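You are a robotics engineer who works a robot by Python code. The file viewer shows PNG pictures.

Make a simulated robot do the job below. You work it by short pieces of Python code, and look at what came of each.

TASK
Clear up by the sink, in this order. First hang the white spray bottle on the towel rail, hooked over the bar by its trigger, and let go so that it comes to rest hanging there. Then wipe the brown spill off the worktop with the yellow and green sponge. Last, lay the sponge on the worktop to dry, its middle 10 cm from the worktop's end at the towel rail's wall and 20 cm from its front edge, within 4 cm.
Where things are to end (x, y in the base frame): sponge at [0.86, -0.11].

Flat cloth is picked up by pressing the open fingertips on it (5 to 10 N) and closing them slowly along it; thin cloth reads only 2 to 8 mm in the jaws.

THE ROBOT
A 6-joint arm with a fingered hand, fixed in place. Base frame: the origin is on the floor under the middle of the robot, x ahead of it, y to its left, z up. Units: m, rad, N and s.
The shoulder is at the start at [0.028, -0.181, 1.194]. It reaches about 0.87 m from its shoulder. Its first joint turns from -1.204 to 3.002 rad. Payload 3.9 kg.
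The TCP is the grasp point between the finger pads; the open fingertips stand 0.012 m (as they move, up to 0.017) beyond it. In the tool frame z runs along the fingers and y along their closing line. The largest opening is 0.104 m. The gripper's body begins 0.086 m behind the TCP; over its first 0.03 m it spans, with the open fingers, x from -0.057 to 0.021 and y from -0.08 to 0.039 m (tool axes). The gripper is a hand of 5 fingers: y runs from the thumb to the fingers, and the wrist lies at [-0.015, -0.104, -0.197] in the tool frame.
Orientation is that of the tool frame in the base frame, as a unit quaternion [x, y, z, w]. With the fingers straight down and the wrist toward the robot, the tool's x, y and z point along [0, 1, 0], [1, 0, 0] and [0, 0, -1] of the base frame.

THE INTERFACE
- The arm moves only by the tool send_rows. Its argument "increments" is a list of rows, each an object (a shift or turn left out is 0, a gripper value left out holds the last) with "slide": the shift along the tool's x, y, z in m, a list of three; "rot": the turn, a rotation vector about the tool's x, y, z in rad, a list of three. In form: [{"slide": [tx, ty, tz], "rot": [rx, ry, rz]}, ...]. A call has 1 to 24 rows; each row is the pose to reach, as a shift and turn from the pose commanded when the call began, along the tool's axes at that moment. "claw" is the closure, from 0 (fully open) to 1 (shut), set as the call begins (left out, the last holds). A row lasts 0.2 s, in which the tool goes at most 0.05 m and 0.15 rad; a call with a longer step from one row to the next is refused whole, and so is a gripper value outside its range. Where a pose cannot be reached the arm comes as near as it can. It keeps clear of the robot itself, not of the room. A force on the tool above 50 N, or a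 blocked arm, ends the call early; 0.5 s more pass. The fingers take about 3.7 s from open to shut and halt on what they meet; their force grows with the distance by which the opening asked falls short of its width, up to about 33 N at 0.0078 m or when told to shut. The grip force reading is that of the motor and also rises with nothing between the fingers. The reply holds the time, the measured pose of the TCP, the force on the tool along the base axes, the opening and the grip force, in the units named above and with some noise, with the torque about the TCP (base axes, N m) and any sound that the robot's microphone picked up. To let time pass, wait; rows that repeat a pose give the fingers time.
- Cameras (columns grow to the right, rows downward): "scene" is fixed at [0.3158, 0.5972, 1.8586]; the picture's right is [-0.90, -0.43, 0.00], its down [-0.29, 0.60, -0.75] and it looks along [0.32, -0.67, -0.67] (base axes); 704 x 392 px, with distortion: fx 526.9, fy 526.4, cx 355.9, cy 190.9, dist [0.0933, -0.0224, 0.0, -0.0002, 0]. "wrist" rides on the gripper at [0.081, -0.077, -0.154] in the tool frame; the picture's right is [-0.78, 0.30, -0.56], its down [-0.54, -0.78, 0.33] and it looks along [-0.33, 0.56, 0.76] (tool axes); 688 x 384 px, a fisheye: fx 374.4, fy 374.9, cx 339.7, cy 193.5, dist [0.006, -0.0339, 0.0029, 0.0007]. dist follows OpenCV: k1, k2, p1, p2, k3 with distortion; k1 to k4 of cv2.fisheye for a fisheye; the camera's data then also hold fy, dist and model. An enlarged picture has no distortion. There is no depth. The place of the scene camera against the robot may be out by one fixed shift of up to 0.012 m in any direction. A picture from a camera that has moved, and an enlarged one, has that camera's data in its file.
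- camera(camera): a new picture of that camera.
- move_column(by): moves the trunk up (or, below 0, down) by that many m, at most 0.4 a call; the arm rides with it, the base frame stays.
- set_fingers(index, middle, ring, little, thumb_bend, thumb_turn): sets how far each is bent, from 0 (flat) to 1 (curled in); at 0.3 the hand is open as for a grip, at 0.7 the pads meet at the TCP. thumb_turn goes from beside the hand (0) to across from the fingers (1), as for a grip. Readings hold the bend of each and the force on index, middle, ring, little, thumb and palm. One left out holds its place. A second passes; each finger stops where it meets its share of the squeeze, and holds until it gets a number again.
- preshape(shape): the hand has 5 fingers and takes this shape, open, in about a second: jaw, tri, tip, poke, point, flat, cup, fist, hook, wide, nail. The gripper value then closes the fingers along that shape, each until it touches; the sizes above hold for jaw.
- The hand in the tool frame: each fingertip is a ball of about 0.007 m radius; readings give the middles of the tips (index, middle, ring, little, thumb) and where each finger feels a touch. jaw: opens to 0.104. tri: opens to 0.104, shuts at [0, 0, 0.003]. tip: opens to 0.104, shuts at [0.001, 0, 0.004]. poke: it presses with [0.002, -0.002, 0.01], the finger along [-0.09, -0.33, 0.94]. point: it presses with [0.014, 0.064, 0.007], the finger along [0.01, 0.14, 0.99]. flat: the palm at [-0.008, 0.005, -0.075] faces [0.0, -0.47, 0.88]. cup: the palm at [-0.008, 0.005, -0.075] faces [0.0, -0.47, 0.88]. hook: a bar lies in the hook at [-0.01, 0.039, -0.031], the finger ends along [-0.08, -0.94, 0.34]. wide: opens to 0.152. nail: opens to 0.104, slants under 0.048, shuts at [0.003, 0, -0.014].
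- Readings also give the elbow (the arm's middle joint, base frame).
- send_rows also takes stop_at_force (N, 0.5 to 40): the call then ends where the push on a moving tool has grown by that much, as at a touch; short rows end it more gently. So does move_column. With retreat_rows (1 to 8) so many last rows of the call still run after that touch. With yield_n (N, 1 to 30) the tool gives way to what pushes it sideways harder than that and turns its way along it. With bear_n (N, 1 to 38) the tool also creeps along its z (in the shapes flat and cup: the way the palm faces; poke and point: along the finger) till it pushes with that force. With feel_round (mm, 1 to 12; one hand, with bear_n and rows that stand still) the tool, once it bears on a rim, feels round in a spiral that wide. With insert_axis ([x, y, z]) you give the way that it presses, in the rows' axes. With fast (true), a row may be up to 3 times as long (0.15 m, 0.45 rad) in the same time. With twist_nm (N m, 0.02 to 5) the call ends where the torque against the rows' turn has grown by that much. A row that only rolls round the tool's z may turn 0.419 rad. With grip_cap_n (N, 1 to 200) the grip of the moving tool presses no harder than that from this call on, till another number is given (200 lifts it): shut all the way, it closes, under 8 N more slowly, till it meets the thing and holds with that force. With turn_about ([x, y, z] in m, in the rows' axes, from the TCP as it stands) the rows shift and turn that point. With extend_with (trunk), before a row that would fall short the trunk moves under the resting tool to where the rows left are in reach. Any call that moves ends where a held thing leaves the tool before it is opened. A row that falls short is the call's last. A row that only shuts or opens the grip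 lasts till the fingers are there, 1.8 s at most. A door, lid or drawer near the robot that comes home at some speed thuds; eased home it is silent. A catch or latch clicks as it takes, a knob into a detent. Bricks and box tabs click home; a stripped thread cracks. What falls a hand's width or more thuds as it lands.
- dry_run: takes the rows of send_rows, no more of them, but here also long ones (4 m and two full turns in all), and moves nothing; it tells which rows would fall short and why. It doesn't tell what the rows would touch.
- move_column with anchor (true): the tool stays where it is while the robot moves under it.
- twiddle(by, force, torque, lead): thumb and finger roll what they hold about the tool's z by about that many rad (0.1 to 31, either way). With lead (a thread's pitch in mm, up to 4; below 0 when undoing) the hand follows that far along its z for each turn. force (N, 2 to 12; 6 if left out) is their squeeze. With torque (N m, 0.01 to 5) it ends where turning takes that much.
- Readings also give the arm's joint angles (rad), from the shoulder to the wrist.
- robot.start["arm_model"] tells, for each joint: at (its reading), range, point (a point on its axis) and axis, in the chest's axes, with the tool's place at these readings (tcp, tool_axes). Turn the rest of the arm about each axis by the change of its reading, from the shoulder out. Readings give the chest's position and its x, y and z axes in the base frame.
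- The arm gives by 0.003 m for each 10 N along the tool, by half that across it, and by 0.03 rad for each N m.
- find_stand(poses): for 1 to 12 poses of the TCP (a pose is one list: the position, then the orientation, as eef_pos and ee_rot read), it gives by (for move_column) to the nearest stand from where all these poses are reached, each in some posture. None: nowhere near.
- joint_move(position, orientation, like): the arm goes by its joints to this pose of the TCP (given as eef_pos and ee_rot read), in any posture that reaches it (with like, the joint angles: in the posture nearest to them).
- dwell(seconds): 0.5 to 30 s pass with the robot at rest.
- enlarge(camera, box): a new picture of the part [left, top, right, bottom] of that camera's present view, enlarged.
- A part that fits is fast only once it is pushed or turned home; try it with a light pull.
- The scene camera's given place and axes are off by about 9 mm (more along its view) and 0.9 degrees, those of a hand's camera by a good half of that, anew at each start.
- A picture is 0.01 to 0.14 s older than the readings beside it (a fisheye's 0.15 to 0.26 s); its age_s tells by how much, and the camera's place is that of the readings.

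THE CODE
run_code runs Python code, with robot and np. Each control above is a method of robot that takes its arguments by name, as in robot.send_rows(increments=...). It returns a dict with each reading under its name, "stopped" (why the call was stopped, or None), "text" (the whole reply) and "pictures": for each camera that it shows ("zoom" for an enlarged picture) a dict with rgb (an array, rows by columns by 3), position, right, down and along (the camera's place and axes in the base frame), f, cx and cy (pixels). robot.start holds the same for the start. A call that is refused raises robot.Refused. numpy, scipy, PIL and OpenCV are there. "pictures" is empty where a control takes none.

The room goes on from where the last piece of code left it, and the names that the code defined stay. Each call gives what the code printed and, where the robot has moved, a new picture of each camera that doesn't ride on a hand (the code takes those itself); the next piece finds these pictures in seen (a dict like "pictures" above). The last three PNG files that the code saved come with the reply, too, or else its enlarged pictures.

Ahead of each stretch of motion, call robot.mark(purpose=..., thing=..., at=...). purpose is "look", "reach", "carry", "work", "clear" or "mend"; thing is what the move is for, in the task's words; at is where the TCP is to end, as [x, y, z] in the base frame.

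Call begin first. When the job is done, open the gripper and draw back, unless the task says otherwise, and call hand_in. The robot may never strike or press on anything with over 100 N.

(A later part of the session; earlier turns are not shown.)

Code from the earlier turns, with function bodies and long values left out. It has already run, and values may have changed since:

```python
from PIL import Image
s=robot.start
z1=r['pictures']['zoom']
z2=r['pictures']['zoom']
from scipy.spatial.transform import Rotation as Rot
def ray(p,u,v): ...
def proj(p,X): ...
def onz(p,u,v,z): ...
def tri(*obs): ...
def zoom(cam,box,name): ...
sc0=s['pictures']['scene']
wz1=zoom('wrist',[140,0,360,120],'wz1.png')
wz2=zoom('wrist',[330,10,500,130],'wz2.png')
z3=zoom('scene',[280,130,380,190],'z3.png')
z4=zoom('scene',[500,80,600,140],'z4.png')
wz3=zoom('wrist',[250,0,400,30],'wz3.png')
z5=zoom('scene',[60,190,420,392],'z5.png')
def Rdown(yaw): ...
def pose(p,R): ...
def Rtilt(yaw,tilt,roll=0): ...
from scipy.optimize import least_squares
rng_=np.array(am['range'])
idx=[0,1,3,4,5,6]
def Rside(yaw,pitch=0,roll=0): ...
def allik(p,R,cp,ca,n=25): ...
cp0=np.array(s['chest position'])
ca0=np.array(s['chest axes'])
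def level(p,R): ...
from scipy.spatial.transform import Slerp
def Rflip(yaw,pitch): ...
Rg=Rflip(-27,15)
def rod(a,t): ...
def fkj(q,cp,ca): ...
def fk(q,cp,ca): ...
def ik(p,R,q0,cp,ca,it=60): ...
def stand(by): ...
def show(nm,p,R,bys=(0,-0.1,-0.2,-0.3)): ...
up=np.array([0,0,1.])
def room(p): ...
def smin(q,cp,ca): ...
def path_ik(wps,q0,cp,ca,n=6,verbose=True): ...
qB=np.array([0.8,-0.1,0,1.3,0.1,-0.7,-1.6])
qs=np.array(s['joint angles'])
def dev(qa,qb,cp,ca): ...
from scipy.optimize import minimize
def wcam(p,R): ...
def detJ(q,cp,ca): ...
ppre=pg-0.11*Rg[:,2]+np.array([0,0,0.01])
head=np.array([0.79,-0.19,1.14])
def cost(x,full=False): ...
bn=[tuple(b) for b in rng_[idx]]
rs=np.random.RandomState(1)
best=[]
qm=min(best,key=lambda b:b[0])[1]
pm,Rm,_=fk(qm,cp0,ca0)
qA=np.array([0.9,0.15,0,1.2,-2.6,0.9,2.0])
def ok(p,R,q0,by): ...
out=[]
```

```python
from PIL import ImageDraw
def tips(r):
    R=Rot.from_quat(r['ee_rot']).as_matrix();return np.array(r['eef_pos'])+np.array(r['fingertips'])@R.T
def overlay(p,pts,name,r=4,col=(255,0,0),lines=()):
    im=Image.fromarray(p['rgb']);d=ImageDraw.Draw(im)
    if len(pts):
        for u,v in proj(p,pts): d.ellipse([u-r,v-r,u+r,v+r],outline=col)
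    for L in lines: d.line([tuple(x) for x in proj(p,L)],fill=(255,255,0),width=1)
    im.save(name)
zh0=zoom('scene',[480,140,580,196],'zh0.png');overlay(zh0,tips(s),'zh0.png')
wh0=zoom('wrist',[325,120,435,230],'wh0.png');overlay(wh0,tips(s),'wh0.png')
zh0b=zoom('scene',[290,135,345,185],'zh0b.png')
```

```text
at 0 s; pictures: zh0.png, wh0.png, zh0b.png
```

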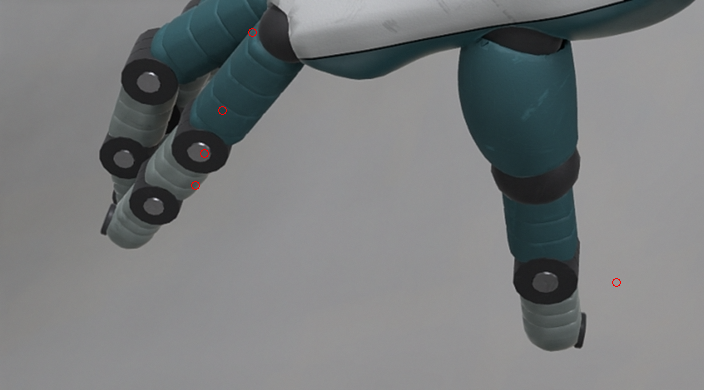

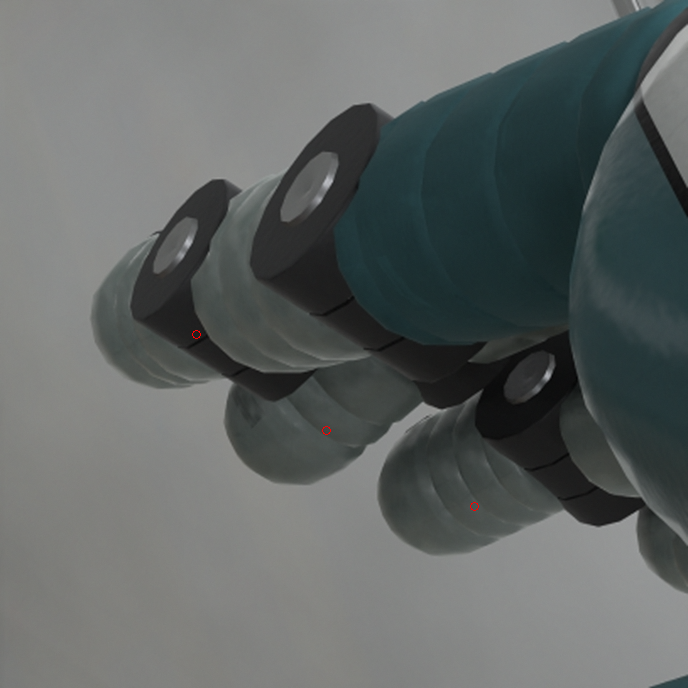

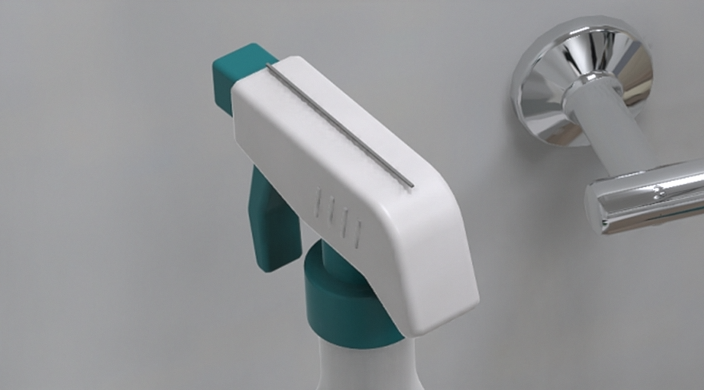

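```python
p1=np.array([0.52,-0.32,1.02]);R1=Rflip(-27,-5)
q1,e=ik(p1,R1,qB,cp0,ca0);print(q1,e)
robot.mark(purpose='reach',thing='white spray bottle',at=[0.778,-0.182,0.985])
P1=pose(p1,R1)
try:
    r=robot.joint_move(position=P1[:3],orientation=P1[3:],like=[float(v) for v in q1]);print(r['text']);r1=r
    w1=robot.camera(camera='wrist')['pictures']['wrist'];Image.fromarray(w1['rgb']).save('w1.png')
except robot.Refused as ex: print('refused',ex)
```

```text
[-0.1107  0.5184  0.      2.2034  0.0988 -0.3335 -1.203 ] 5.287015400755897e-08
time: 7.0
eef_pos: [0.5207, -0.3191, 1.0208]
ee_rot: [0.157, 0.657, -0.173, 0.717]
contact_force: [-0.8, 0.0, 0.8]
moment: [-0.01, -0.01, 0.02]
finger_gap: 0.1038
gripper_force: 0.1
shape: jaw
bend: [0.3, 0.3, 0.3, 0.3, 0.3, 0.97]
finger forces: [0.0, 0.0, 0.0, 0.1, 0.1, 0.0]
fingertips: [[0.0065, 0.058, 0.0032], [-0.0114, 0.0591, 0.0047], [-0.028, 0.0588, 0.0002], [-0.0422, 0.0569, -0.0194], [0.0006, -0.0583, 0.0017]]
joint angles: [-0.878, 2.536, 0.0, 2.323, 2.471, 1.593, -2.025]
elbow: [0.2644, -0.3704, 1.3318]
trunk travel left (down, up): [-0.3, 0.157]
chest position: [-0.0104, -0.0036, 1.1963]
chest axes: [[0.9977, 0.0002, -0.0672], [0.0, 1.0, 0.0029], [0.0672, -0.0029, 0.9977]]
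at 7 s; pictures: scene, w1.png
```

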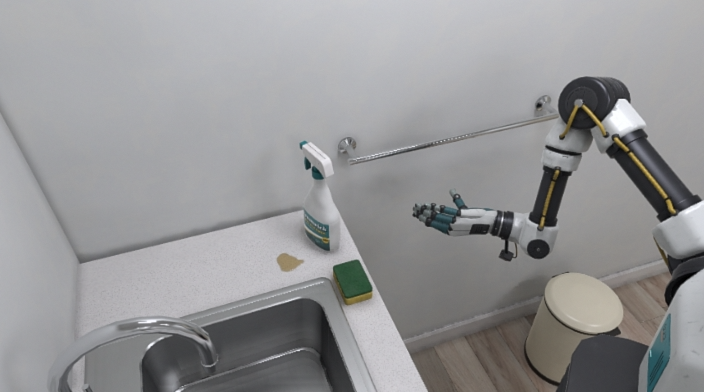

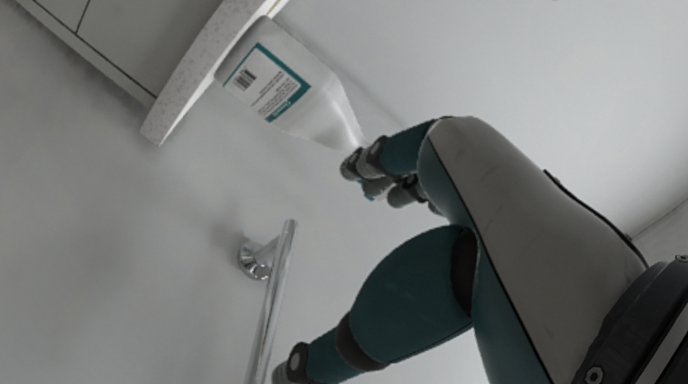

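```python
qn=np.array(r1['joint angles']);cp1=np.array(r1['chest position']);ca1=np.array(r1['chest axes'])
print(fk(qn,cp1,ca1)[0],dev(qs,qn,cp0,ca0))
def pr(qa,qb,n=11):
    for t in np.linspace(0,1,n):
        q=qa*(1-t)+qb*t;p,R,P=fk(q,cp1,ca1);print(round(t,1),p.round(3),'room',room(p).round(2),'z',R[:,2].round(2),'x',R[:,0].round(2),'elb',P[3].round(2),'wr',P[5].round(2))
pr(qs,qn);print();pr(qs,q1)
for nm,p,R in [('pre',ppre,Rg),('mid',np.array([0.58,-0.27,1.03]),Rflip(-20,10)),('mid2',np.array([0.62,-0.22,1.03]),Rflip(-20,15))]:
    print(nm,robot.find_stand(poses=[pose(p,R)])['by'],proj(wcam(p,R),head))
    for q in allik(p,R,cp1,ca1,40): print('  ',q[idx].round(2),np.round(dev(qn,q,cp1,ca1),3))
zh1=zoom('scene',[400,180,500,236],'zh1.png');overlay(zh1,tips(r1),'zh1.png')
w1a=zoom('wrist',[200,190,330,320],'w1a.png')
w1b=zoom('wrist',[120,0,380,210],'w1b.png')
```

```text
[ 0.521  -0.316   1.0233] (np.float64(0.23675079014181483), np.float64(0.20027932290515074), np.float64(1.3215926081153533))
0.0 [ 0.339 -0.279  1.193] room [-0.3   0.35  1.19] z [-0. -0. -1.] x [-0.  1. -0.] elb [-0.01 -0.47  1.36] wr [ 0.23 -0.29  1.39]
0.1 [ 0.285 -0.213  1.174] room [-0.29  0.44  1.17] z [-0.35  0.28 -0.89] x [0.09 0.96 0.26] elb [ 0.01 -0.46  1.37] wr [ 0.26 -0.28  1.38]
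0.2 [ 0.244 -0.155  1.191] room [-0.28  0.51  1.19] z [-0.61  0.52 -0.6 ] x [0.3  0.85 0.43] elb [ 0.03 -0.45  1.39] wr [ 0.28 -0.28  1.37]
0.3 [ 0.231 -0.11   1.233] room [-0.26  0.55  1.23] z [-0.7   0.69 -0.19] x [0.56 0.69 0.45] elb [ 0.05 -0.44  1.4 ] wr [ 0.31 -0.28  1.35]
0.4 [ 0.254 -0.084  1.281] room [-0.22  0.55  1.28] z [-0.59  0.77  0.24] x [0.8  0.51 0.32] elb [ 0.08 -0.43  1.4 ] wr [ 0.35 -0.28  1.32]
0.5 [ 0.309 -0.079  1.315] room [-0.18  0.52  1.32] z [-0.31  0.74  0.59] x [0.94 0.33 0.08] elb [ 0.11 -0.42  1.4 ] wr [ 0.37 -0.29  1.28]
0.6 [ 0.385 -0.095  1.319] room [-0.14  0.45  1.32] z [0.07 0.62 0.78] x [ 0.96  0.18 -0.23] elb [ 0.15 -0.41  1.4 ] wr [ 0.39 -0.3   1.23]
0.7 [ 0.462 -0.132  1.285] room [-0.11  0.37  1.28] z [0.46 0.41 0.78] x [ 0.85  0.06 -0.53] elb [ 0.18 -0.4   1.39] wr [ 0.39 -0.31  1.17]
0.8 [ 0.521 -0.185  1.215] room [-0.1   0.29  1.21] z [0.77 0.15 0.62] x [ 0.63 -0.01 -0.77] elb [ 0.21 -0.39  1.38] wr [ 0.37 -0.32  1.11]
0.9 [ 0.543 -0.248  1.121] room [-0.13  0.23  1.12] z [ 0.92 -0.15  0.36] x [ 0.36 -0.04 -0.93] elb [ 0.24 -0.38  1.36] wr [ 0.34 -0.32  1.06]
1.0 [ 0.521 -0.316  1.023] room [-0.2   0.2   1.02] z [ 0.89 -0.45  0.09] x [ 0.08 -0.04 -1.  ] elb [ 0.27 -0.37  1.33] wr [ 0.3  -0.32  1.02]

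0.0 [ 0.339 -0.279  1.193] room [-0.3   0.35  1.19] z [-0. -0. -1.] x [-0.  1. -0.] elb [-0.01 -0.47  1.36] wr [ 0.23 -0.29  1.39]
0.1 [ 0.351 -0.213  1.189] room [-0.24  0.39  1.19] z [-0.03  0.4  -0.92] x [0.01 0.92 0.4 ] elb [ 0.01 -0.49  1.32] wr [ 0.25 -0.3   1.37]
0.2 [ 0.359 -0.162  1.207] room [-0.2   0.42  1.21] z [-0.07  0.73 -0.68] x [0.08 0.68 0.73] elb [ 0.04 -0.5   1.27] wr [ 0.27 -0.32  1.34]
0.3 [ 0.37  -0.135  1.239] room [-0.17  0.43  1.24] z [-0.08  0.95 -0.31] x [0.21 0.33 0.92] elb [ 0.05 -0.51  1.22] wr [ 0.28 -0.33  1.31]
0.4 [ 0.388 -0.135  1.272] room [-0.16  0.42  1.27] z [-0.04  0.99  0.1 ] x [ 0.38 -0.08  0.92] elb [ 0.07 -0.51  1.17] wr [ 0.29 -0.34  1.28]
0.5 [ 0.415 -0.159  1.294] room [-0.16  0.38  1.29] z [0.08 0.87 0.48] x [ 0.53 -0.45  0.72] elb [ 0.07 -0.5   1.11] wr [ 0.3  -0.35  1.24]
0.6 [ 0.448 -0.201  1.292] room [-0.17  0.33  1.29] z [0.26 0.62 0.74] x [ 0.62 -0.7   0.36] elb [ 0.07 -0.48  1.06] wr [ 0.31 -0.35  1.2 ]
0.7 [ 0.482 -0.249  1.262] room [-0.18  0.27  1.26] z [0.48 0.28 0.83] x [ 0.62 -0.78 -0.1 ] elb [ 0.06 -0.46  1.01] wr [ 0.31 -0.35  1.16]
0.8 [ 0.509 -0.292  1.201] room [-0.19  0.22  1.2 ] z [ 0.68 -0.06  0.73] x [ 0.52 -0.67 -0.53] elb [ 0.05 -0.43  0.97] wr [ 0.31 -0.35  1.11]
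0.9 [ 0.524 -0.318  1.117] room [-0.2   0.19  1.12] z [ 0.83 -0.32  0.46] x [ 0.32 -0.4  -0.86] elb [ 0.03 -0.39  0.94] wr [ 0.31 -0.34  1.06]
1.0 [ 0.522 -0.321  1.02 ] room [-0.2   0.19  1.02] z [ 0.89 -0.45  0.09] x [ 0.08 -0.04 -1.  ] elb [ 0.01 -0.34  0.91] wr [ 0.3  -0.32  1.02]
pre 0.0 [[412.0924 357.1233]]
   [ 0.58  0.07  1.7  -2.83  0.86  1.54] [0.264 0.199 1.236]
   [ 0.58 -0.33  1.75 -0.04 -0.92 -1.67] [0.108 0.11  1.103]
mid 0.0 [[398.3523 231.7167]]
   [ 0.25  0.78  1.92 -2.2   0.56  1.61] [0.255 0.19  1.19 ]
   [ 0.23  0.36  2.2   0.52 -0.88 -1.48] [0.044 0.19  1.063]
   [-0.78  2.36  1.91 -0.95 -0.92  1.56] [0.22  0.179 1.03 ]
mid2 0.0 [[411.4727 275.9822]]
   [ 0.44  0.49  1.84 -2.36  0.82  1.55] [0.274 0.197 1.228]
   [ 0.42  0.07  2.08  0.39 -1.09 -1.6 ] [0.05  0.172 1.073]
at 7 s; pictures: scene, zh1.png, w1a.png, w1b.png
```

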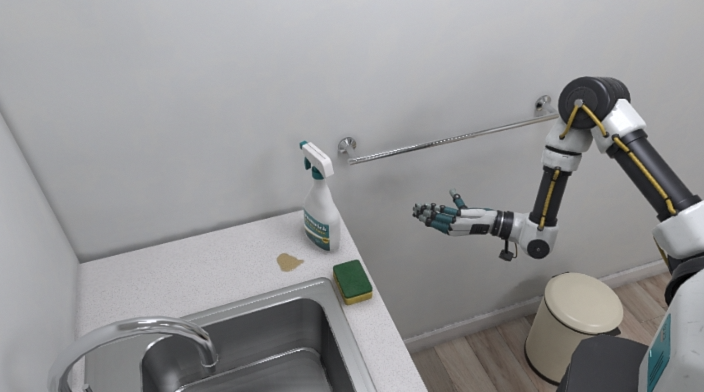

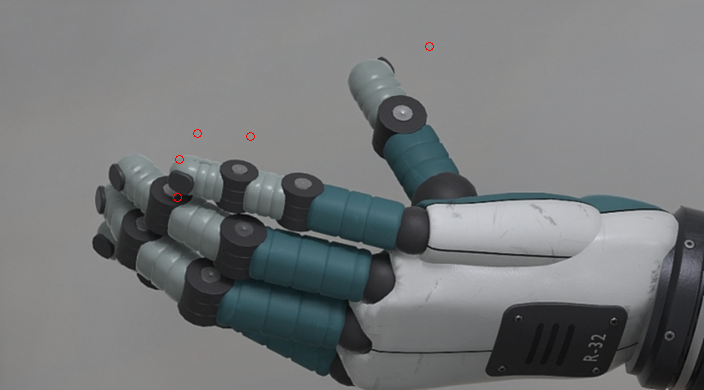

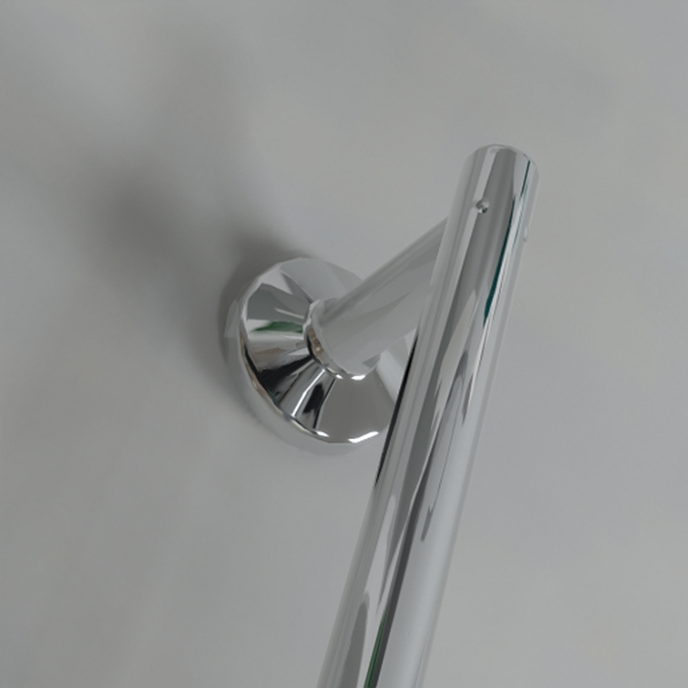

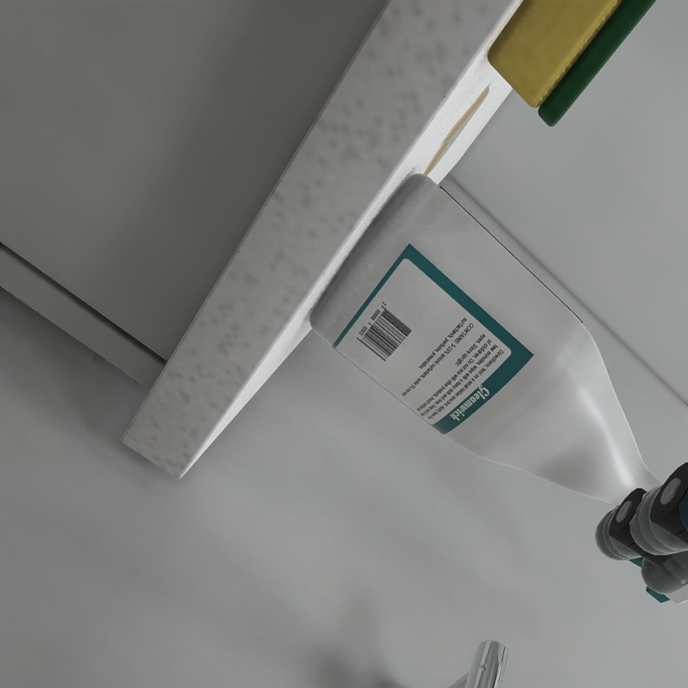

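```python
hp=np.array([[0.775,-0.182,1.10],[0.74,-0.165,1.13],[0.745,-0.168,1.175],[0.835,-0.212,1.17],[0.815,-0.2,1.095]])
out=[]
for x in (0.54,0.57,0.60):
 for y in (-0.24,-0.27,-0.30,-0.32):
  for z in (1.06,1.09,1.12):
   for yw in (-27,-15,-5):
    for pt in (-10,-3,5):
        p=np.array([x,y,z]);R=Rflip(yw,pt)
        c=wcam(p,R);uv=proj(c,hp)
        if uv[:,0].max()>322 or uv[:,1].max()>310: continue
        q,e=ik(p,R,qB,cp1,ca1)
        if e>1e-3 or q[5]>-0.55: continue
        d=dev(qn,q,cp1,ca1)
        if d[1]<0.17: continue
        v=head-c['position'];off=np.degrees(np.arctan2(v[1],v[0]))+27
        L=np.linalg.norm(p-p1)+np.linalg.norm(p-ppre)
        out.append((round(L-0.01*off,3),p,yw,pt,q[idx].round(2),np.round(d,3),round(off),uv.max(0).round(),round(smin(q,cp0,ca0),3),fk(q,cp1,ca1)[2][3].round(2)))
for o in sorted(out,key=lambda o:o[0])[:25]: print(*o)
```

```text
-0.143 [ 0.6  -0.24  1.12] -5 -10 [ 0.33  0.53  2.15  1.03 -0.62 -1.91] [0.052 0.178 1.12 ] 46 [305. 267.] 0.072 [ 0.13 -0.35  0.93]
-0.118 [ 0.57 -0.24  1.12] -5 -3 [ 0.27  0.63  2.27  0.93 -0.69 -1.63] [0.029 0.194 1.12 ] 44 [307. 280.] 0.073 [ 0.11 -0.38  0.94]
-0.096 [ 0.54 -0.24  1.09] -15 -10 [ 0.09  0.38  2.35  0.58 -0.59 -1.71] [0.037 0.198 1.09 ] 39 [313. 245.] 0.078 [ 0.07 -0.31  0.89]
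-0.094 [ 0.54 -0.24  1.12] -5 -3 [ 0.15  0.75  2.36  0.85 -0.57 -1.49] [0.032 0.198 1.12 ] 43 [293. 281.] 0.06 [ 0.08 -0.41  0.96]
-0.089 [ 0.54 -0.24  1.12] -5 5 [ 0.22  0.79  2.37  0.88 -0.74 -1.36] [0.037 0.199 1.12 ] 42 [317. 295.] 0.054 [ 0.1  -0.42  0.97]
-0.083 [ 0.57 -0.24  1.12] -15 -10 [ 0.25  0.35  2.29  0.6  -0.71 -1.73] [0.038 0.195 1.12 ] 40 [308. 234.] 0.084 [ 0.12 -0.29  0.89]
-0.062 [ 0.54 -0.24  1.12] -15 -10 [ 0.16  0.41  2.38  0.55 -0.67 -1.63] [0.04  0.199 1.12 ] 39 [294. 233.] 0.071 [ 0.09 -0.31  0.89]
-0.054 [ 0.54 -0.24  1.12] -15 -3 [ 0.22  0.42  2.41  0.54 -0.84 -1.51] [0.047 0.199 1.12 ] 39 [313. 246.] 0.064 [ 0.1  -0.32  0.9 ]
-0.016 [ 0.54 -0.24  1.12] -27 -10 [ 0.23  0.02  2.39  0.24 -0.85 -1.79] [0.043 0.198 1.12 ] 35 [322. 193.] 0.079 [ 0.11 -0.19  0.87]
at 7 s; pictures: none, as the robot has not moved
```

```python
p2=np.array([0.59,-0.245,1.12]);R2=Rflip(-5,-6)
q2,e=ik(p2,R2,qB,cp1,ca1);print(q2,e,dev(qn,q2,cp1,ca1),proj(wcam(p2,R2),hp).max(0))
for q in allik(p2,R2,cp1,ca1,40): print('  ',q[idx].round(2),np.round(dev(qn,q,cp1,ca1),3))
P2=pose(p2,R2)
try:
    r=robot.joint_move(position=P2[:3],orientation=P2[3:],like=[float(v) for v in q2]);print(r['text']);r2=r
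    w2=robot.camera(camera='wrist')['pictures']['wrist'];Image.fromarray(w2['rgb']).save('w2.png')
    uv=proj(w2,hp);c=(uv.min(0)+uv.max(0))/2
    w2a=zoom('wrist',[int(c[0]-60),int(c[1]-60),int(c[0]+60),int(c[1]+60)],'w2a.png')
except robot.Refused as ex: print('refused',ex)
```

```text
[ 0.3146  0.5901  0.      2.1915  0.9936 -0.6549 -1.7697] 1.240533594567125e-06 (np.float64(0.040177144119739994), np.float64(0.1853489701300498), np.float64(1.1200008253132532)) [311.4564 270.6381]
   [ 0.35  0.69  1.8  -1.51  0.53  0.74] [0.182 0.199 1.221]
   [ 0.31  0.59  2.19  0.99 -0.65 -1.77] [0.04  0.185 1.12 ]
   [-0.66  2.37  1.8  -1.32 -1.    1.74] [0.203 0.156 1.12 ]
   [-0.63  2.55  2.19  2.16  1.2  -1.75] [0.007 0.197 1.12 ]
time: 8.3
eef_pos: [0.5898, -0.2466, 1.1212]
ee_rot: [0.029, 0.67, -0.032, 0.741]
contact_force: [0.2, -0.1, 1.4]
moment: [0.03, 0.02, -0.02]
finger_gap: 0.1038
gripper_force: 0.0
shape: jaw
bend: [0.3, 0.3, 0.3, 0.3, 0.3, 0.97]
finger forces: [0.0, 0.0, 0.0, 0.0, 0.0, 0.0]
fingertips: [[0.0065, 0.058, 0.0032], [-0.0114, 0.0591, 0.0047], [-0.028, 0.0588, 0.0002], [-0.0422, 0.0569, -0.0194], [0.0006, -0.0583, 0.0017]]
joint angles: [-0.62, 2.571, 0.0, 2.194, 2.168, 1.197, -1.738]
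elbow: [0.2273, -0.3601, 1.389]
trunk travel left (down, up): [-0.3, 0.157]
chest position: [-0.0105, -0.0036, 1.1963]
chest axes: [[0.9977, 0.0001, -0.0672], [0.0001, 1.0, 0.003], [0.0672, -0.003, 0.9977]]
at 8 s; pictures: scene, w2.png, w2a.png
```

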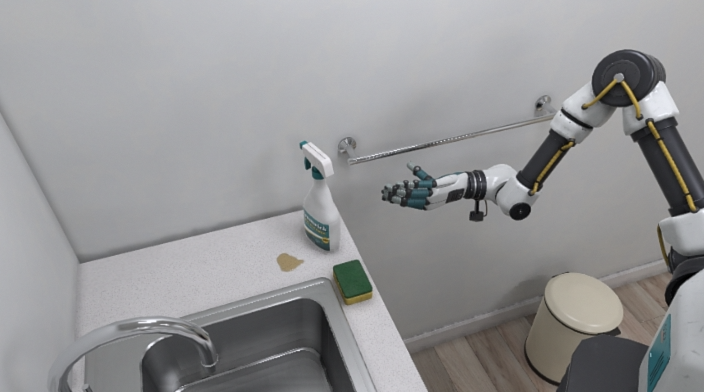

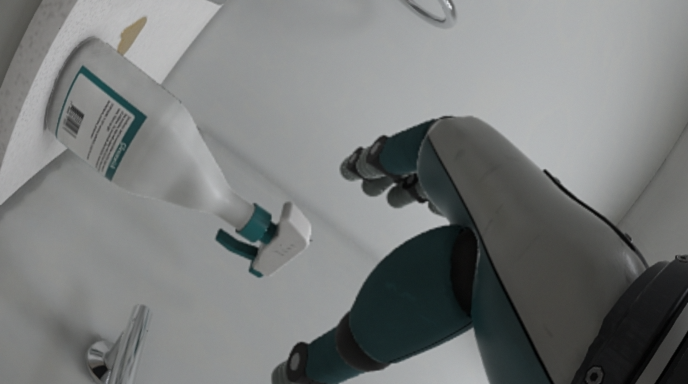

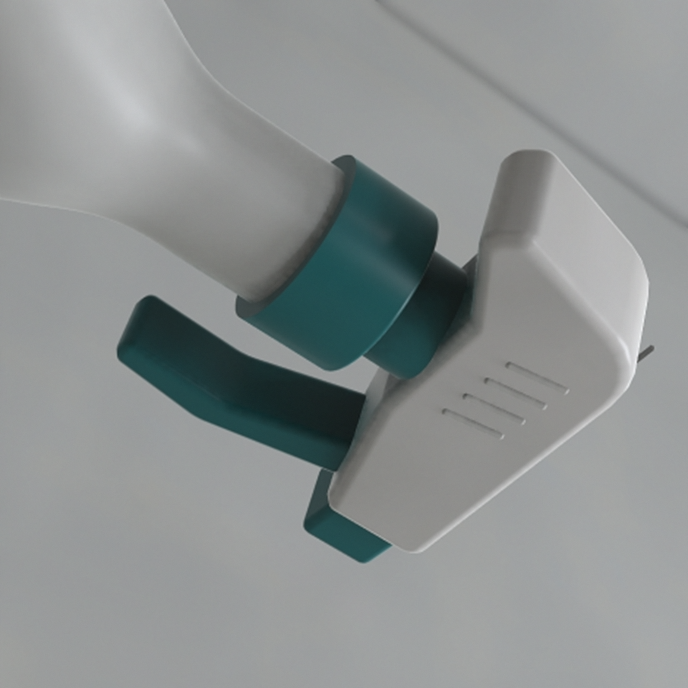

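```python
zh2=zoom('scene',[365,155,465,211],'zh2.png');overlay(zh2,tips(r2),'zh2.png')
w2b=zoom('wrist',[30,5,250,225],'w2b.png')
w2c=zoom('wrist',[75,290,168,383],'w2c.png')
```

```text
at 8 s; pictures: zh2.png, w2b.png, w2c.png
```

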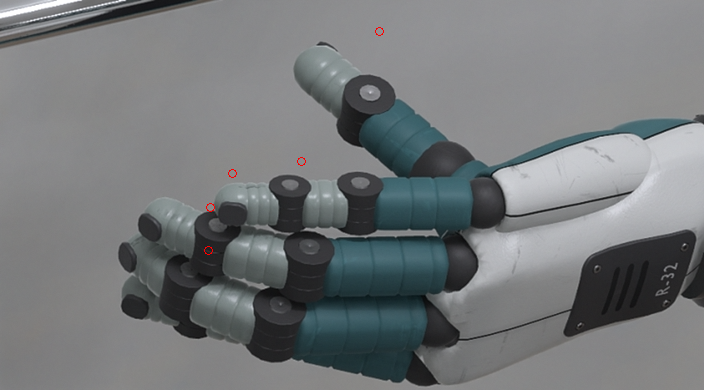

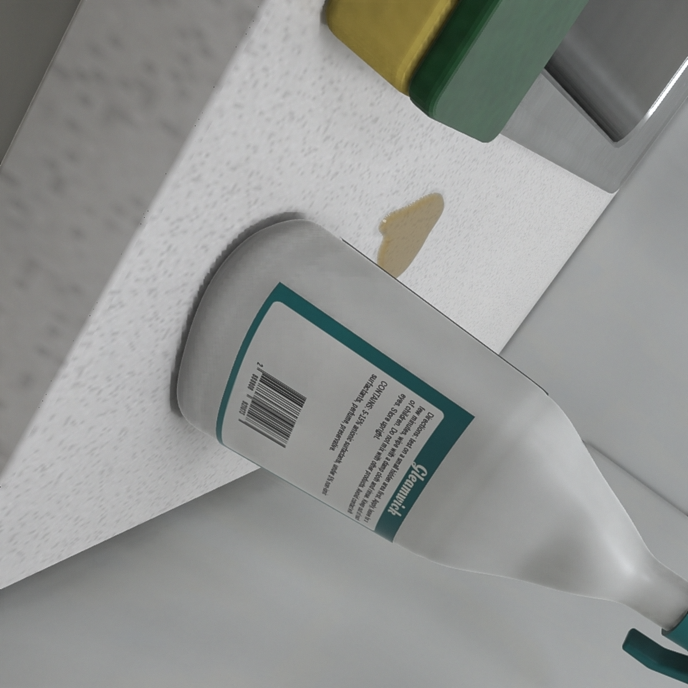

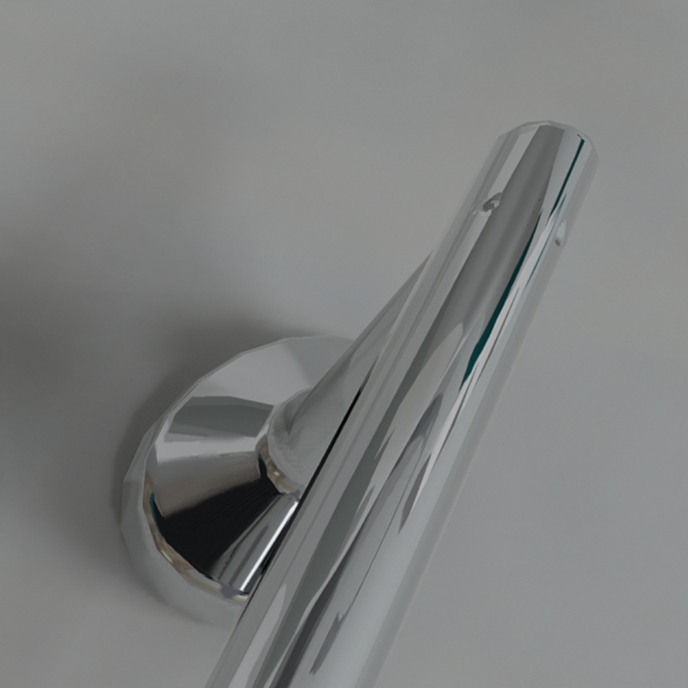

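```python
def is_scene(p): return np.linalg.norm(np.array(p['position'])-np.array(sc0['position']))<1e-3
def fix(p,cal=None,extra=None):
    cal=CAL if cal is None else cal
    c=cal[:6] if is_scene(p) else cal[6:12]
    if extra is not None: c=c+extra
    A=np.stack([p['right'],p['down'],p['along']],1);B=A@Rot.from_rotvec(c[3:]).as_matrix()
    o=dict(p);o.update(position=np.array(p['position'])+A@c[:3],right=B[:,0],down=B[:,1],along=B[:,2]);return o
T0,T1,T2=tips(s),tips(r1),tips(r2)
known=[(zh0,130,226,T0[0]),(zh0,550,325,T0[4]),(zh1,370,81,T1[4]),(zh1,188,176,T1[3]),(zh1,133,173,T1[2]),(zh2,316,67,T2[4]),(zh2,234,202,T2[3]),(zh2,163,217,T2[2]),(wh0,288,424,T0[1]),(wh0,440,492,T0[2]),(wh0,155,322,T0[0])]
ptsobs={'lab_tl':[(wz3,181,412),(w1b,534,350),(w2b,475,417)],'lab_bl':[(wz3,96,546),(w1b,410,243),(w2b,280,282)],
 'spill':[(z2,238,135),(wz1,355,248),(w2b,380,226)],'seam':[(zh0b,412,186),(w2a,653,347)],'cornerb':[(wz1,619,470),(w1b,121,441)],
 'dimT':[(z3,526,190),(wz2,238,268),(w2c,560,233)],'dimB':[(w1a,482,207),(w2c,490,205)]}
front=[(wz1,0,430),(wz1,300,438),(wz1,638,447),(w1b,181,478),(w1b,497,0),(w2b,260,0),(w2b,0,487),(z5,600,180),(z5,700,372),(z2,428,0),(z2,620,388)]
wall=[(wz1,467,0),(wz1,520,140),(wz1,638,447),(w2b,0,589),(w2b,255,469),(w2b,615,193),(z5,45,140),(z5,250,92),(z5,467,39),(w1b,181,478)]
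wall=[w for w in wall if not (w[0] is w2b and w[1]==615)]
bar=[(w1a,466,165,),(w1a,318,686),(w1a,539,190),(w1a,420,686),(w2c,497,140),(w2c,205,686),(w2c,598,165),(w2c,371,686),(wz2,203,245),(wz2,337,570),(wz2,240,228),(wz2,383,560),(z3,474,183),(z3,700,134),(z3,482,228),(z3,700,179),(z4,0,296),(z4,440,201),(z4,0,340)]
def ba(verbose=True):
    names=list(ptsobs)
    allp=[k[0] for k in known]+[o[0] for n in names for o in ptsobs[n]]+[o[0] for o in front+wall+bar]
    keys=sorted({tuple(np.round(p['position'],2)) for p in allp if not is_scene(p)})
    x0=np.r_[np.zeros(12),0.80,-0.318,0.9,np.pi/4,0.04,1.06,0.009,np.concatenate([tri(*ptsobs[n])[0] for n in names]),np.zeros(6*len(keys))]
    k0=19+3*len(names)
    def f(x,full=False):
        cache={}
        def F(p):
            if id(p) not in cache:
                ex=None
                if not is_scene(p): i=keys.index(tuple(np.round(p['position'],2)));ex=x[k0+6*i:k0+6*i+6]
                cache[id(p)]=fix(p,x[:12],ex)
            return cache[id(p)]
        C=x[12:15];a=x[15];u=np.array([np.cos(a),np.sin(a),0]);n=np.array([-u[1],u[0],0]);B=np.r_[C[:2],x[17]]+x[16]*n
        out={}
        def pe(p,U,V,X):
            o,d=ray(F(p),U,V);return np.cross(X-o,d)
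        def le(p,U,V,P,D):
            o,d=ray(F(p),U,V);m=np.cross(d,D);return (P-o)@m/np.linalg.norm(m)
        out['known']=np.concatenate([pe(*k) for k in known])/0.001
        out['pts']=np.concatenate([pe(*o,x[19+3*i:22+3*i]) for i,nm in enumerate(names) for o in ptsobs[nm]])/0.0006
        out['front']=np.array([le(*o,C,n) for o in front])/0.0008
        out['wall']=np.array([le(*o,C,u) for o in wall])/0.001
        out['bar']=np.array([abs(le(*o,B,u))-x[18] for o in bar])/0.0005
        out['prior']=x[:12]/np.repeat([0.009,0.012,0.004,0.007],3)
        out['views']=x[k0:]/np.tile(np.repeat([0.0004,0.0015],3),len(keys))
        return out if full else np.concatenate(list(out.values()))
    r=least_squares(f,x0,x_scale=0.01)
    x=r.x;sd=np.sqrt(np.diag(np.linalg.inv(r.jac.T@r.jac)))
    if verbose:
        for k,v in f(x,True).items(): print(k,v.round(1))
    print('cal',x[:12]);print('corner',x[12:15],'ang',np.degrees(x[15]),'bar n,z,r',x[16:19],'sd',sd[12:19])
    for i,nm in enumerate(names): print(nm,x[19+3*i:22+3*i])
    return x
X=ba();CAL=X[:12]
```

```text
known [-0.1 -0.   0.   0.3  0.  -0.1 -0.6  0.3 -0.5  0.   0.2 -0.2  0.7 -0.1
  0.3 -0.6 -0.3  0.2  0.1 -0.4  0.5  1.2 -0.3  0.8 -0.5  0.4 -0.7 -0.2
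 -0.2 -0.1 -0.6 -0.  -0.5]
pts [-0.5 -0.  -0.7 -0.5  0.8  1.1  0.3 -0.8 -0.2  0.3  0.1  0.3  0.  -0.2
 -0.7  0.   0.1  0.3  0.4  0.9 -0.5  0.7 -0.7  0.6 -0.4 -0.1 -1.1  0.5
  0.1  0.2  0.3 -0.4 -0.3  0.   0.   0.  -0.  -0.  -0.1 -1.2 -0.6  0.1
  0.1  1.  -0.2 -0.1  0.2  0.8  0.4 -0.2 -1.  -0.1  0.2  1.1]
front [-0.7 -0.3  0.3 -1.1  2.4  0.6 -0.7 -5.3  2.   1.6  2.3]
wall [-0.4  0.5  1.2 -0.3  0.5 -1.2  0.4 -0.5 -0.9]
bar [-0.1  0.6  1.1  0.2  0.2  0.6 -0.1 -0.1 -1.8 -0.4 -1.2  0.   0.2 -0.2
  0.4  0.1  0.7 -0.5  0.3]
prior [ 0.6 -0.9  0.7  0.3  1.1  0.1  1.5 -0.1  1.3 -1.2 -0.8  0.5]
views [-0.5 -0.1  0.2 -0.5  0.4 -0.8  0.1 -0.2  0.4  0.3 -0.7  1.1  0.5  0.3
 -0.5 -0.1  0.  -0.1]
cal [ 0.0054 -0.0085  0.0064  0.0033  0.0131  0.001   0.006  -0.0005  0.0051
 -0.0081 -0.0057  0.0034]
corner [ 0.7908 -0.323   0.9092] ang 44.879380081197176 bar n,z,r [0.0453 1.0743 0.0083] sd [0.0014 0.001  0.0009 0.0025 0.0012 0.0006 0.0001]
lab_tl [ 0.7055 -0.1879  0.9971]
lab_bl [ 0.7043 -0.1883  0.9284]
spill [ 0.7633 -0.1108  0.9117]
seam [ 0.7325 -0.1793  1.1786]
cornerb [ 0.7912 -0.3242  0.8805]
dimT [ 0.7229 -0.3187  1.0803]
dimB [ 0.7223 -0.3189  1.0686]
at 8 s; pictures: none, as the robot has not moved
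```

```python
front=[o for o in front if not (o[0] is z5 and o[1]==600)]
X=ba(False);CAL=X[:12]
C0=np.r_[X[12:14],0];zt=X[14];uu=np.array([np.cos(X[15]),np.sin(X[15]),0]);nn=np.array([-uu[1],uu[0],0]);bar_n,bar_z,bar_r=X[16:19]
fl=tri((fix(z3),463,99),(fix(wz2),343,293),(fix(w1a),315,355));print('flange',room(fl[0]),fl[1])
print('rail far end',room(onz(fix(z4),445,218,bar_z)),'near end',room(onz(fix(z3),473,205,bar_z)))
neck=[(w2a,333,162),(w2a,245,296),(zh0b,415,345),(zh0b,320,345),(wz3,390,15),(wz3,462,80)]
col=[(w2a,360,161),(w2a,430,209),(w2a,245,321),(w2a,318,366),(zh0b,304,275),(zh0b,307,318),(wz3,518,22),(wz3,484,68)]
def ld(p,U,V,P,D):
    o,d=ray(fix(p),U,V);m=np.cross(d,D);return (P-o)@m/np.linalg.norm(m)
rr=least_squares(lambda x:[abs(ld(*o,np.r_[x[:2],1],up))-x[2] for o in neck]+[abs(ld(*o,np.r_[x[:2],1],up))-x[3] for o in col],[0.748,-0.187,0.014,0.017]);print(rr.x,rr.fun.round(4))
B0=np.r_[rr.x[:2],zt]
a,b=onz(fix(zh0b),268,65,1.1786),onz(fix(zh0b),412,186,1.1786);d=a-b;byaw=np.arctan2(d[1],d[0]);print(a,b,np.degrees(byaw))
bf=np.array([np.cos(byaw),np.sin(byaw),0]);bl=np.array([-bf[1],bf[0],0])
def bot(P): return np.array([(P-B0)@bf,(P-B0)@bl,(P-B0)@up])
def onside(p,U,V,off):
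    o,d=ray(fix(p),U,V);t=(off-(o-B0)@bl)/(d@bl);return bot(o+t*d)
print('seam',bot(a),bot(b))
print('nozzle top corners',[bot(onz(fix(zh0b),*q,1.172)) for q in [(213,60),(254,42)]])
for hw in (0.006,0.007,0.008):
    print(hw,'wrist near(-) front edge',[onside(w2a,*q,-hw)[[0,2]] for q in [(117,355),(195,417),(335,471)]])
    print('   wrist far(+) rear edge',[onside(w2a,*q,hw)[[0,2]] for q in [(150,294),(243,353),(365,394)]])
    print('   scene near(+) front',[onside(zh0b,*q,hw)[[0,2]] for q in [(257,264),(248,212),(254,166)]],'near rear',onside(zh0b,267,273,hw)[[0,2]],'far rear',[onside(zh0b,*q,-hw)[[0,2]] for q in [(302,255),(301,220)]])
for hw in (0.012,0.013,0.014):
    print(hw,'head wrist',[onside(w2a,*q,-hw)[[0,2]] for q in [(412,553),(328,500),(380,405),(482,335),(487,245),(530,240),(632,365)]])
    print('   head scene',[onside(zh0b,*q,hw)[[0,2]] for q in [(233,88),(236,142),(312,230),(360,268),(410,338)]])
print('collar',[onside(w2a,*q,0)[2] for q in [(295,233),(381,292)]])
```

```text
cal [ 0.0066 -0.0095  0.0058  0.0025  0.012   0.0013  0.0061 -0.0005  0.0053
 -0.0082 -0.0057  0.0033]
corner [ 0.7895 -0.3232  0.9098] ang 44.840744123304226 bar n,z,r [0.0446 1.0744 0.0083] sd [0.0014 0.001  0.0009 0.0025 0.0012 0.0006 0.0001]
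lab_tl [ 0.7051 -0.1881  0.9973]
lab_bl [ 0.7039 -0.1885  0.9287]
spill [ 0.7636 -0.1108  0.9115]
seam [ 0.7325 -0.1793  1.1787]
cornerb [ 0.7906 -0.3243  0.8809]
dimT [ 0.723  -0.3188  1.0802]
dimB [ 0.7217 -0.3189  1.0686]
flange [-0.0444 -0.021   1.0738] [0.0009108732798712958, 0.00034198135328763617, 0.0007301535681143303]
rail far end [-0.6342  0.0435  1.0744] near end [-0.0253  0.0437  1.0744]
[ 0.7548 -0.19    0.0132  0.0167] [ 0.0007 -0.0003  0.0001  0.0003 -0.0009  0.0001 -0.     -0.0001 -0.0002
 -0.0002  0.0001  0.0001  0.0006 -0.0001]
[ 0.7935 -0.2101  1.1786] [ 0.7325 -0.1789  1.1786] -27.06759531510729
seam [ 0.0436 -0.0003  0.2688] [-0.025  -0.0003  0.2688]
nozzle top corners [array([0.0626, 0.0059, 0.2622]), array([ 0.0627, -0.008 ,  0.2622])]
0.006 wrist near(-) front edge [array([0.0411, 0.201 ]), array([0.0447, 0.2197]), array([0.0382, 0.2462])]
   wrist far(+) rear edge [array([0.0365, 0.2008]), array([0.037 , 0.2213]), array([0.0296, 0.2436])]
   scene near(+) front [array([0.0469, 0.1985]), array([0.0498, 0.2159]), array([0.0447, 0.2357])] near rear [0.0418 0.1984] far rear [array([0.0414, 0.1994]), array([0.0407, 0.2128])]
0.007 wrist near(-) front edge [array([0.0399, 0.2007]), array([0.0436, 0.2193]), array([0.0371, 0.2457])]
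   wrist far(+) rear edge [array([0.0375, 0.2012]), array([0.0381, 0.2217]), array([0.0306, 0.2441])]
   scene near(+) front [array([0.0453, 0.2   ]), array([0.0481, 0.2174]), array([0.043 , 0.2371])] near rear [0.0402 0.2   ] far rear [array([0.043 , 0.1979]), array([0.0423, 0.2113])]
0.008 wrist near(-) front edge [array([0.0388, 0.2004]), array([0.0424, 0.2189]), array([0.036 , 0.2451])]
   wrist far(+) rear edge [array([0.0386, 0.2015]), array([0.0392, 0.2221]), array([0.0316, 0.2446])]
   scene near(+) front [array([0.0436, 0.2016]), array([0.0465, 0.2189]), array([0.0414, 0.2386])] near rear [0.0385 0.2015] far rear [array([0.0446, 0.1964]), array([0.0439, 0.2098])]
0.012 head wrist [array([0.0401, 0.2668]), array([0.0391, 0.2469]), array([0.0114, 0.2383]), array([-0.0153,  0.2401]), array([-0.0322,  0.2278]), array([-0.0381,  0.232 ]), array([-0.0282,  0.2625])]
   head scene [array([0.043 , 0.2669]), array([0.0435, 0.2477]), array([0.0069, 0.2395]), array([-0.0162,  0.2409]), array([-0.0391,  0.2312])]
0.013 head wrist [array([0.0389, 0.2662]), array([0.0379, 0.2463]), array([0.0104, 0.2378]), array([-0.0162,  0.2395]), array([-0.0331,  0.2273]), array([-0.0389,  0.2315]), array([-0.029 ,  0.2619])]
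   head scene [array([0.0413, 0.2683]), array([0.0419, 0.2492]), array([0.0053, 0.241 ]), array([-0.0178,  0.2424]), array([-0.0406,  0.2327])]
0.014 head wrist [array([0.0378, 0.2656]), array([0.0368, 0.2458]), array([0.0093, 0.2373]), array([-0.0171,  0.239 ]), array([-0.0339,  0.2269]), array([-0.0398,  0.231 ]), array([-0.0299,  0.2613])]
   head scene [array([0.0397, 0.2697]), array([0.0402, 0.2507]), array([0.0037, 0.2425]), array([-0.0193,  0.2439]), array([-0.042 ,  0.2343])]
collar [np.float64(0.20854037436077055), np.float64(0.2272425884422944)]
at 8 s; pictures: none, as the robot has not moved
```

```python
body=[(w2b,345,240),(w2b,500,356),(w2b,215,440),(w2b,390,540),(wz3,25,475),(wz3,125,283),(wz3,245,520),(wz3,335,398),(z1,277,235),(z1,281,300),(z1,379,262),(z1,381,335),(w1b,440,188),(w1b,575,315),(w1b,335,347),(w1b,443,433)]
def sup(m,a,b,e):
    q=e/(e-1);return (abs(a*(m@bf))**q+abs(b*(m@bl))**q)**(1/q)
def fb(x):
    o=[]
    for p,U,V in body:
        oo,d=ray(fix(p),U,V);m=np.cross(d,up);m/=np.linalg.norm(m)
        o.append(abs((B0+x[3]*bf+x[4]*bl-oo)@m)-sup(m,*x[:3]))
    return np.r_[o,(x[2]-2.4)*0.001]
rr=least_squares(fb,[0.05,0.028,2.3,0,0]);print(rr.x,rr.fun.round(4))
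print('base scene',[bot(onz(fix(z2),*q,zt+0.003))[:2] for q in [(243,18),(262,52),(300,82),(330,97),(355,100),(380,90),(394,68)]])
print('shoulder front',[onside(w2b,*q,0)[[0,2]] for q in [(440,563),(480,573),(530,583),(580,596),(620,603),(645,617)]])
print('shoulder rear',[onside(w2b,*q,0)[[0,2]] for q in [(548,395),(575,430),(600,470),(630,520),(650,555)]])
def cur():
    return CMD[0].copy(),CMD[1].copy()
def rows_for(wps,step=0.03,rstep=0.12,ease=True,start=None):
    pa,Ra=cur() if start is None else start
    P=[pa]+[np.array(w[0],float) for w in wps];Rs=[Ra]+[w[1] for w in wps]
    seg=[max(np.linalg.norm(P[i+1]-P[i])/step,Rot.from_matrix(Rs[i].T@Rs[i+1]).magnitude()/rstep,1e-6) for i in range(len(wps))]
    S=np.r_[0,np.cumsum(seg)];n=max(1,int(np.ceil(S[-1])))
    w=np.ones(n)
    if ease and n>=2: w=np.r_[0.5,np.ones(n-1),0.5]
    T=np.cumsum(w)/w.sum()*S[-1];T[-1]=S[-1]
    sl=Slerp(S,Rot.from_matrix(Rs));rows=[]
    for t in T:
        p=np.array([np.interp(t,S,np.array(P)[:,k]) for k in range(3)]);R=sl(min(t,S[-1])).as_matrix()
        rows.append({'slide':[float(v) for v in Ra.T@(p-pa)],'rot':[float(v) for v in Rot.from_matrix(Ra.T@R).as_rotvec()]})
    return rows
CMD=[p2.copy(),R2.copy()]
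Rg=Rflip(np.degrees(byaw),12);pg=B0+0.06*up+0.003*bf;ppre=pg-0.10*Rg[:,2]
print(pg,ppre)
r=robot.dry_run(increments=rows_for([(ppre,Rg),(pg,Rg)]));print(r['text'])
qn=np.array(r2['joint angles'])
for nm,p,R in [('pre',ppre,Rg),('g',pg,Rg)]:
    print(nm,robot.find_stand(poses=[pose(p,R)])['by'])
    for q in allik(p,R,cp1,ca1,60): print('  ',q[idx].round(2),np.round(dev(qn,q,cp1,ca1),3))
```

```text
[ 0.0523  0.0301  2.4907 -0.0003  0.0006] [ 0.0014  0.0008 -0.0011 -0.001  -0.0018 -0.0012 -0.0011 -0.0006  0.0011
  0.0023  0.0014  0.002  -0.0013 -0.0014  0.0001  0.0005  0.0001]
base scene [array([0.0406, 0.0242]), array([0.0123, 0.0305]), array([-0.0191,  0.0267]), array([-0.0383,  0.02  ]), array([-0.0484,  0.0105]), array([-0.051 , -0.0047]), array([-0.0426, -0.0206])]
shoulder front [array([0.0617, 0.1065]), array([0.0533, 0.1236]), array([0.0411, 0.1447]), array([0.0305, 0.1672]), array([0.0197, 0.1844]), array([0.0188, 0.1991])]
shoulder rear [array([-0.0588,  0.1023]), array([-0.0525,  0.1182]), array([-0.0429,  0.1359]), array([-0.0292,  0.1598]), array([-0.0183,  0.1779])]
[ 0.7575 -0.1914  0.9698] [ 0.6704 -0.1469  0.9905]
would fall short: row 1, 2, 3, 4, 5, 6, 7, 8, 9, 10, 11 (row 1: joint 2 at its end (1 is at the shoulder); short by 0.014 m and 0.035 rad; another posture of the arm reaches the last pose; with extend_with the robot looks for a place from which the rows are in reach)
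fingertips at the last pose, as now bent (base frame): [[0.785, -0.141, 0.963], [0.789, -0.142, 0.98], [0.789, -0.142, 0.997], [0.774, -0.137, 1.016], [0.732, -0.245, 0.969]]
pre 0.0
   [ 0.47  0.1   1.7  -2.78  0.72  1.48] [0.173 0.198 1.232]
   [ 0.47 -0.29  1.78  0.03 -0.81 -1.74] [0.172 0.091 1.156]
g -0.1
   [ 0.69  0.15  1.19 -2.48  0.48  1.18] [0.163 0.083 1.265]
   [ 0.68 -0.1   1.38  0.19 -0.61 -1.7 ] [ 0.279 -0.013  1.211]
at 8 s; pictures: scene
```

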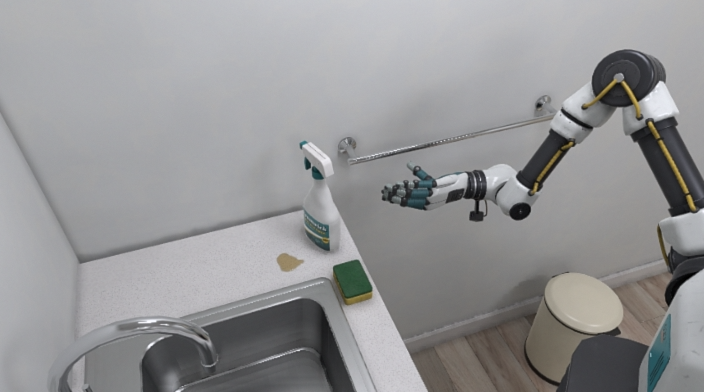

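```python
def drypose(p,R):
    pa,Ra=cur()
    return robot.dry_run(increments=[{'slide':[float(v) for v in Ra.T@(np.array(p)-pa)],'rot':[float(v) for v in Rot.from_matrix(Ra.T@R).as_rotvec()]}])['text'].split('\n')[0]
for p in [(0.59,-0.22,1.07),(0.60,-0.19,1.03),(0.57,-0.22,1.03),(0.62,-0.17,1.10)]:
  for yw,pt in [(-27,12),(-20,12),(-35,12)]:
    p=np.array(p);R=Rflip(yw,pt)
    print(p,yw,pt,drypose(p,R)[-150:])
    for q in allik(p,R,cp1,ca1,80): print('     ',q[idx].round(2),np.round(dev(qn,q,cp1,ca1),3))
```

```text
[ 0.59 -0.22  1.07] -27 12 .055 m and 0.489 rad; another posture of the arm reaches the last pose; with extend_with the robot looks for a place from which the rows are in reach)
      [ 0.43  0.52  2.07 -2.62  0.95  1.83] [0.262 0.198 1.234]
      [ 0.43 -0.08  2.21  0.15 -1.18 -1.6 ] [0.082 0.174 1.127]
[ 0.59 -0.22  1.07] -20 12 .055 m and 0.401 rad; another posture of the arm reaches the last pose; with extend_with the robot looks for a place from which the rows are in reach)
      [-0.68  2.54  2.   -0.76 -0.9   1.58] [0.153 0.189 1.123]
      [ 0.42  0.6   2.   -2.38  0.86  1.7 ] [0.235 0.198 1.234]
      [ 0.41  0.08  2.22  0.37 -1.18 -1.57] [0.08  0.182 1.125]
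[ 0.59 -0.22  1.07] -35 12 .055 m and 0.611 rad; another posture of the arm reaches the last pose; with extend_with the robot looks for a place from which the rows are in reach)
      [ 0.45  0.4   2.12 -2.86  1.06  1.9 ] [0.286 0.198 1.236]
      [ 0.45 -0.24  2.16 -0.09 -1.13 -1.62] [0.088 0.162 1.133]
[ 0.6  -0.19  1.03] -27 12 .105 m and 0.489 rad; another posture of the arm reaches the last pose; with extend_with the robot looks for a place from which the rows are in reach)
      [ 0.37  0.35  2.02 -2.71  0.89  1.71] [0.245 0.198 1.225]
      [ 0.37 -0.22  2.13  0.09 -1.06 -1.72] [0.102 0.166 1.128]
[ 0.6  -0.19  1.03] -20 12 .105 m and 0.419 rad; another posture of the arm reaches the last pose; with extend_with the robot looks for a place from which the rows are in reach)
      [ 0.37  0.43  1.96 -2.47  0.82  1.58] [0.221 0.198 1.226]
      [ 0.36 -0.08  2.15  0.3  -1.09 -1.71] [0.099 0.172 1.126]
[ 0.6  -0.19  1.03] -35 12 d 0.611 rad; the last pose is in reach with the trunk moved by -0.15 m; with extend_with the robot looks for a place from which the rows are in reach)
      [ 0.37 -0.36  2.07 -0.14 -0.97 -1.69] [0.11  0.156 1.134]
[ 0.57 -0.22  1.03] -27 12 .094 m and 0.489 rad; another posture of the arm reaches the last pose; with extend_with the robot looks for a place from which the rows are in reach)
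      [ 0.29  0.55  2.11 -2.65  0.85  1.87] [0.253 0.198 1.213]
      [ 0.29 -0.08  2.24  0.17 -1.08 -1.63] [0.081 0.19  1.123]
[ 0.57 -0.22  1.03] -20 12 .093 m and 0.401 rad; another posture of the arm reaches the last pose; with extend_with the robot looks for a place from which the rows are in reach)
      [ 0.28  0.63  2.03 -2.4   0.74  1.71] [0.225 0.198 1.211]
      [ 0.27  0.09  2.26  0.38 -1.07 -1.6 ] [0.078 0.19  1.123]
      [-0.79  2.52  2.03 -0.77 -1.02  1.52] [0.142 0.198 1.123]
[ 0.57 -0.22  1.03] -35 12 nd 0.611 rad; the last pose is in reach with the trunk moved by -0.1 m; with extend_with the robot looks for a place from which the rows are in reach)
      [ 0.31 -0.26  2.2  -0.07 -1.04 -1.65] [0.088 0.183 1.124]
[ 0.62 -0.17  1.1 ] -27 12 .083 m and 0.489 rad; another posture of the arm reaches the last pose; with extend_with the robot looks for a place from which the rows are in reach)
      [ 0.58  0.25  2.01 -2.76  1.09  1.69] [0.266 0.198 1.256]
      [ 0.57 -0.31  2.09 -0.01 -1.21 -1.71] [0.098 0.145 1.143]
[ 0.62 -0.17  1.1 ] -20 12 .083 m and 0.419 rad; another posture of the arm reaches the last pose; with extend_with the robot looks for a place from which the rows are in reach)
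      [ 0.58  0.34  1.95 -2.55  1.04  1.61] [0.25  0.198 1.259]
      [ 0.57 -0.18  2.12  0.2  -1.27 -1.7 ] [0.092 0.153 1.138]
[ 0.62 -0.17  1.1 ] -35 12 d 0.611 rad; the last pose is in reach with the trunk moved by -0.25 m; with extend_with the robot looks for a place from which the rows are in reach)
at 8 s; pictures: scene
```

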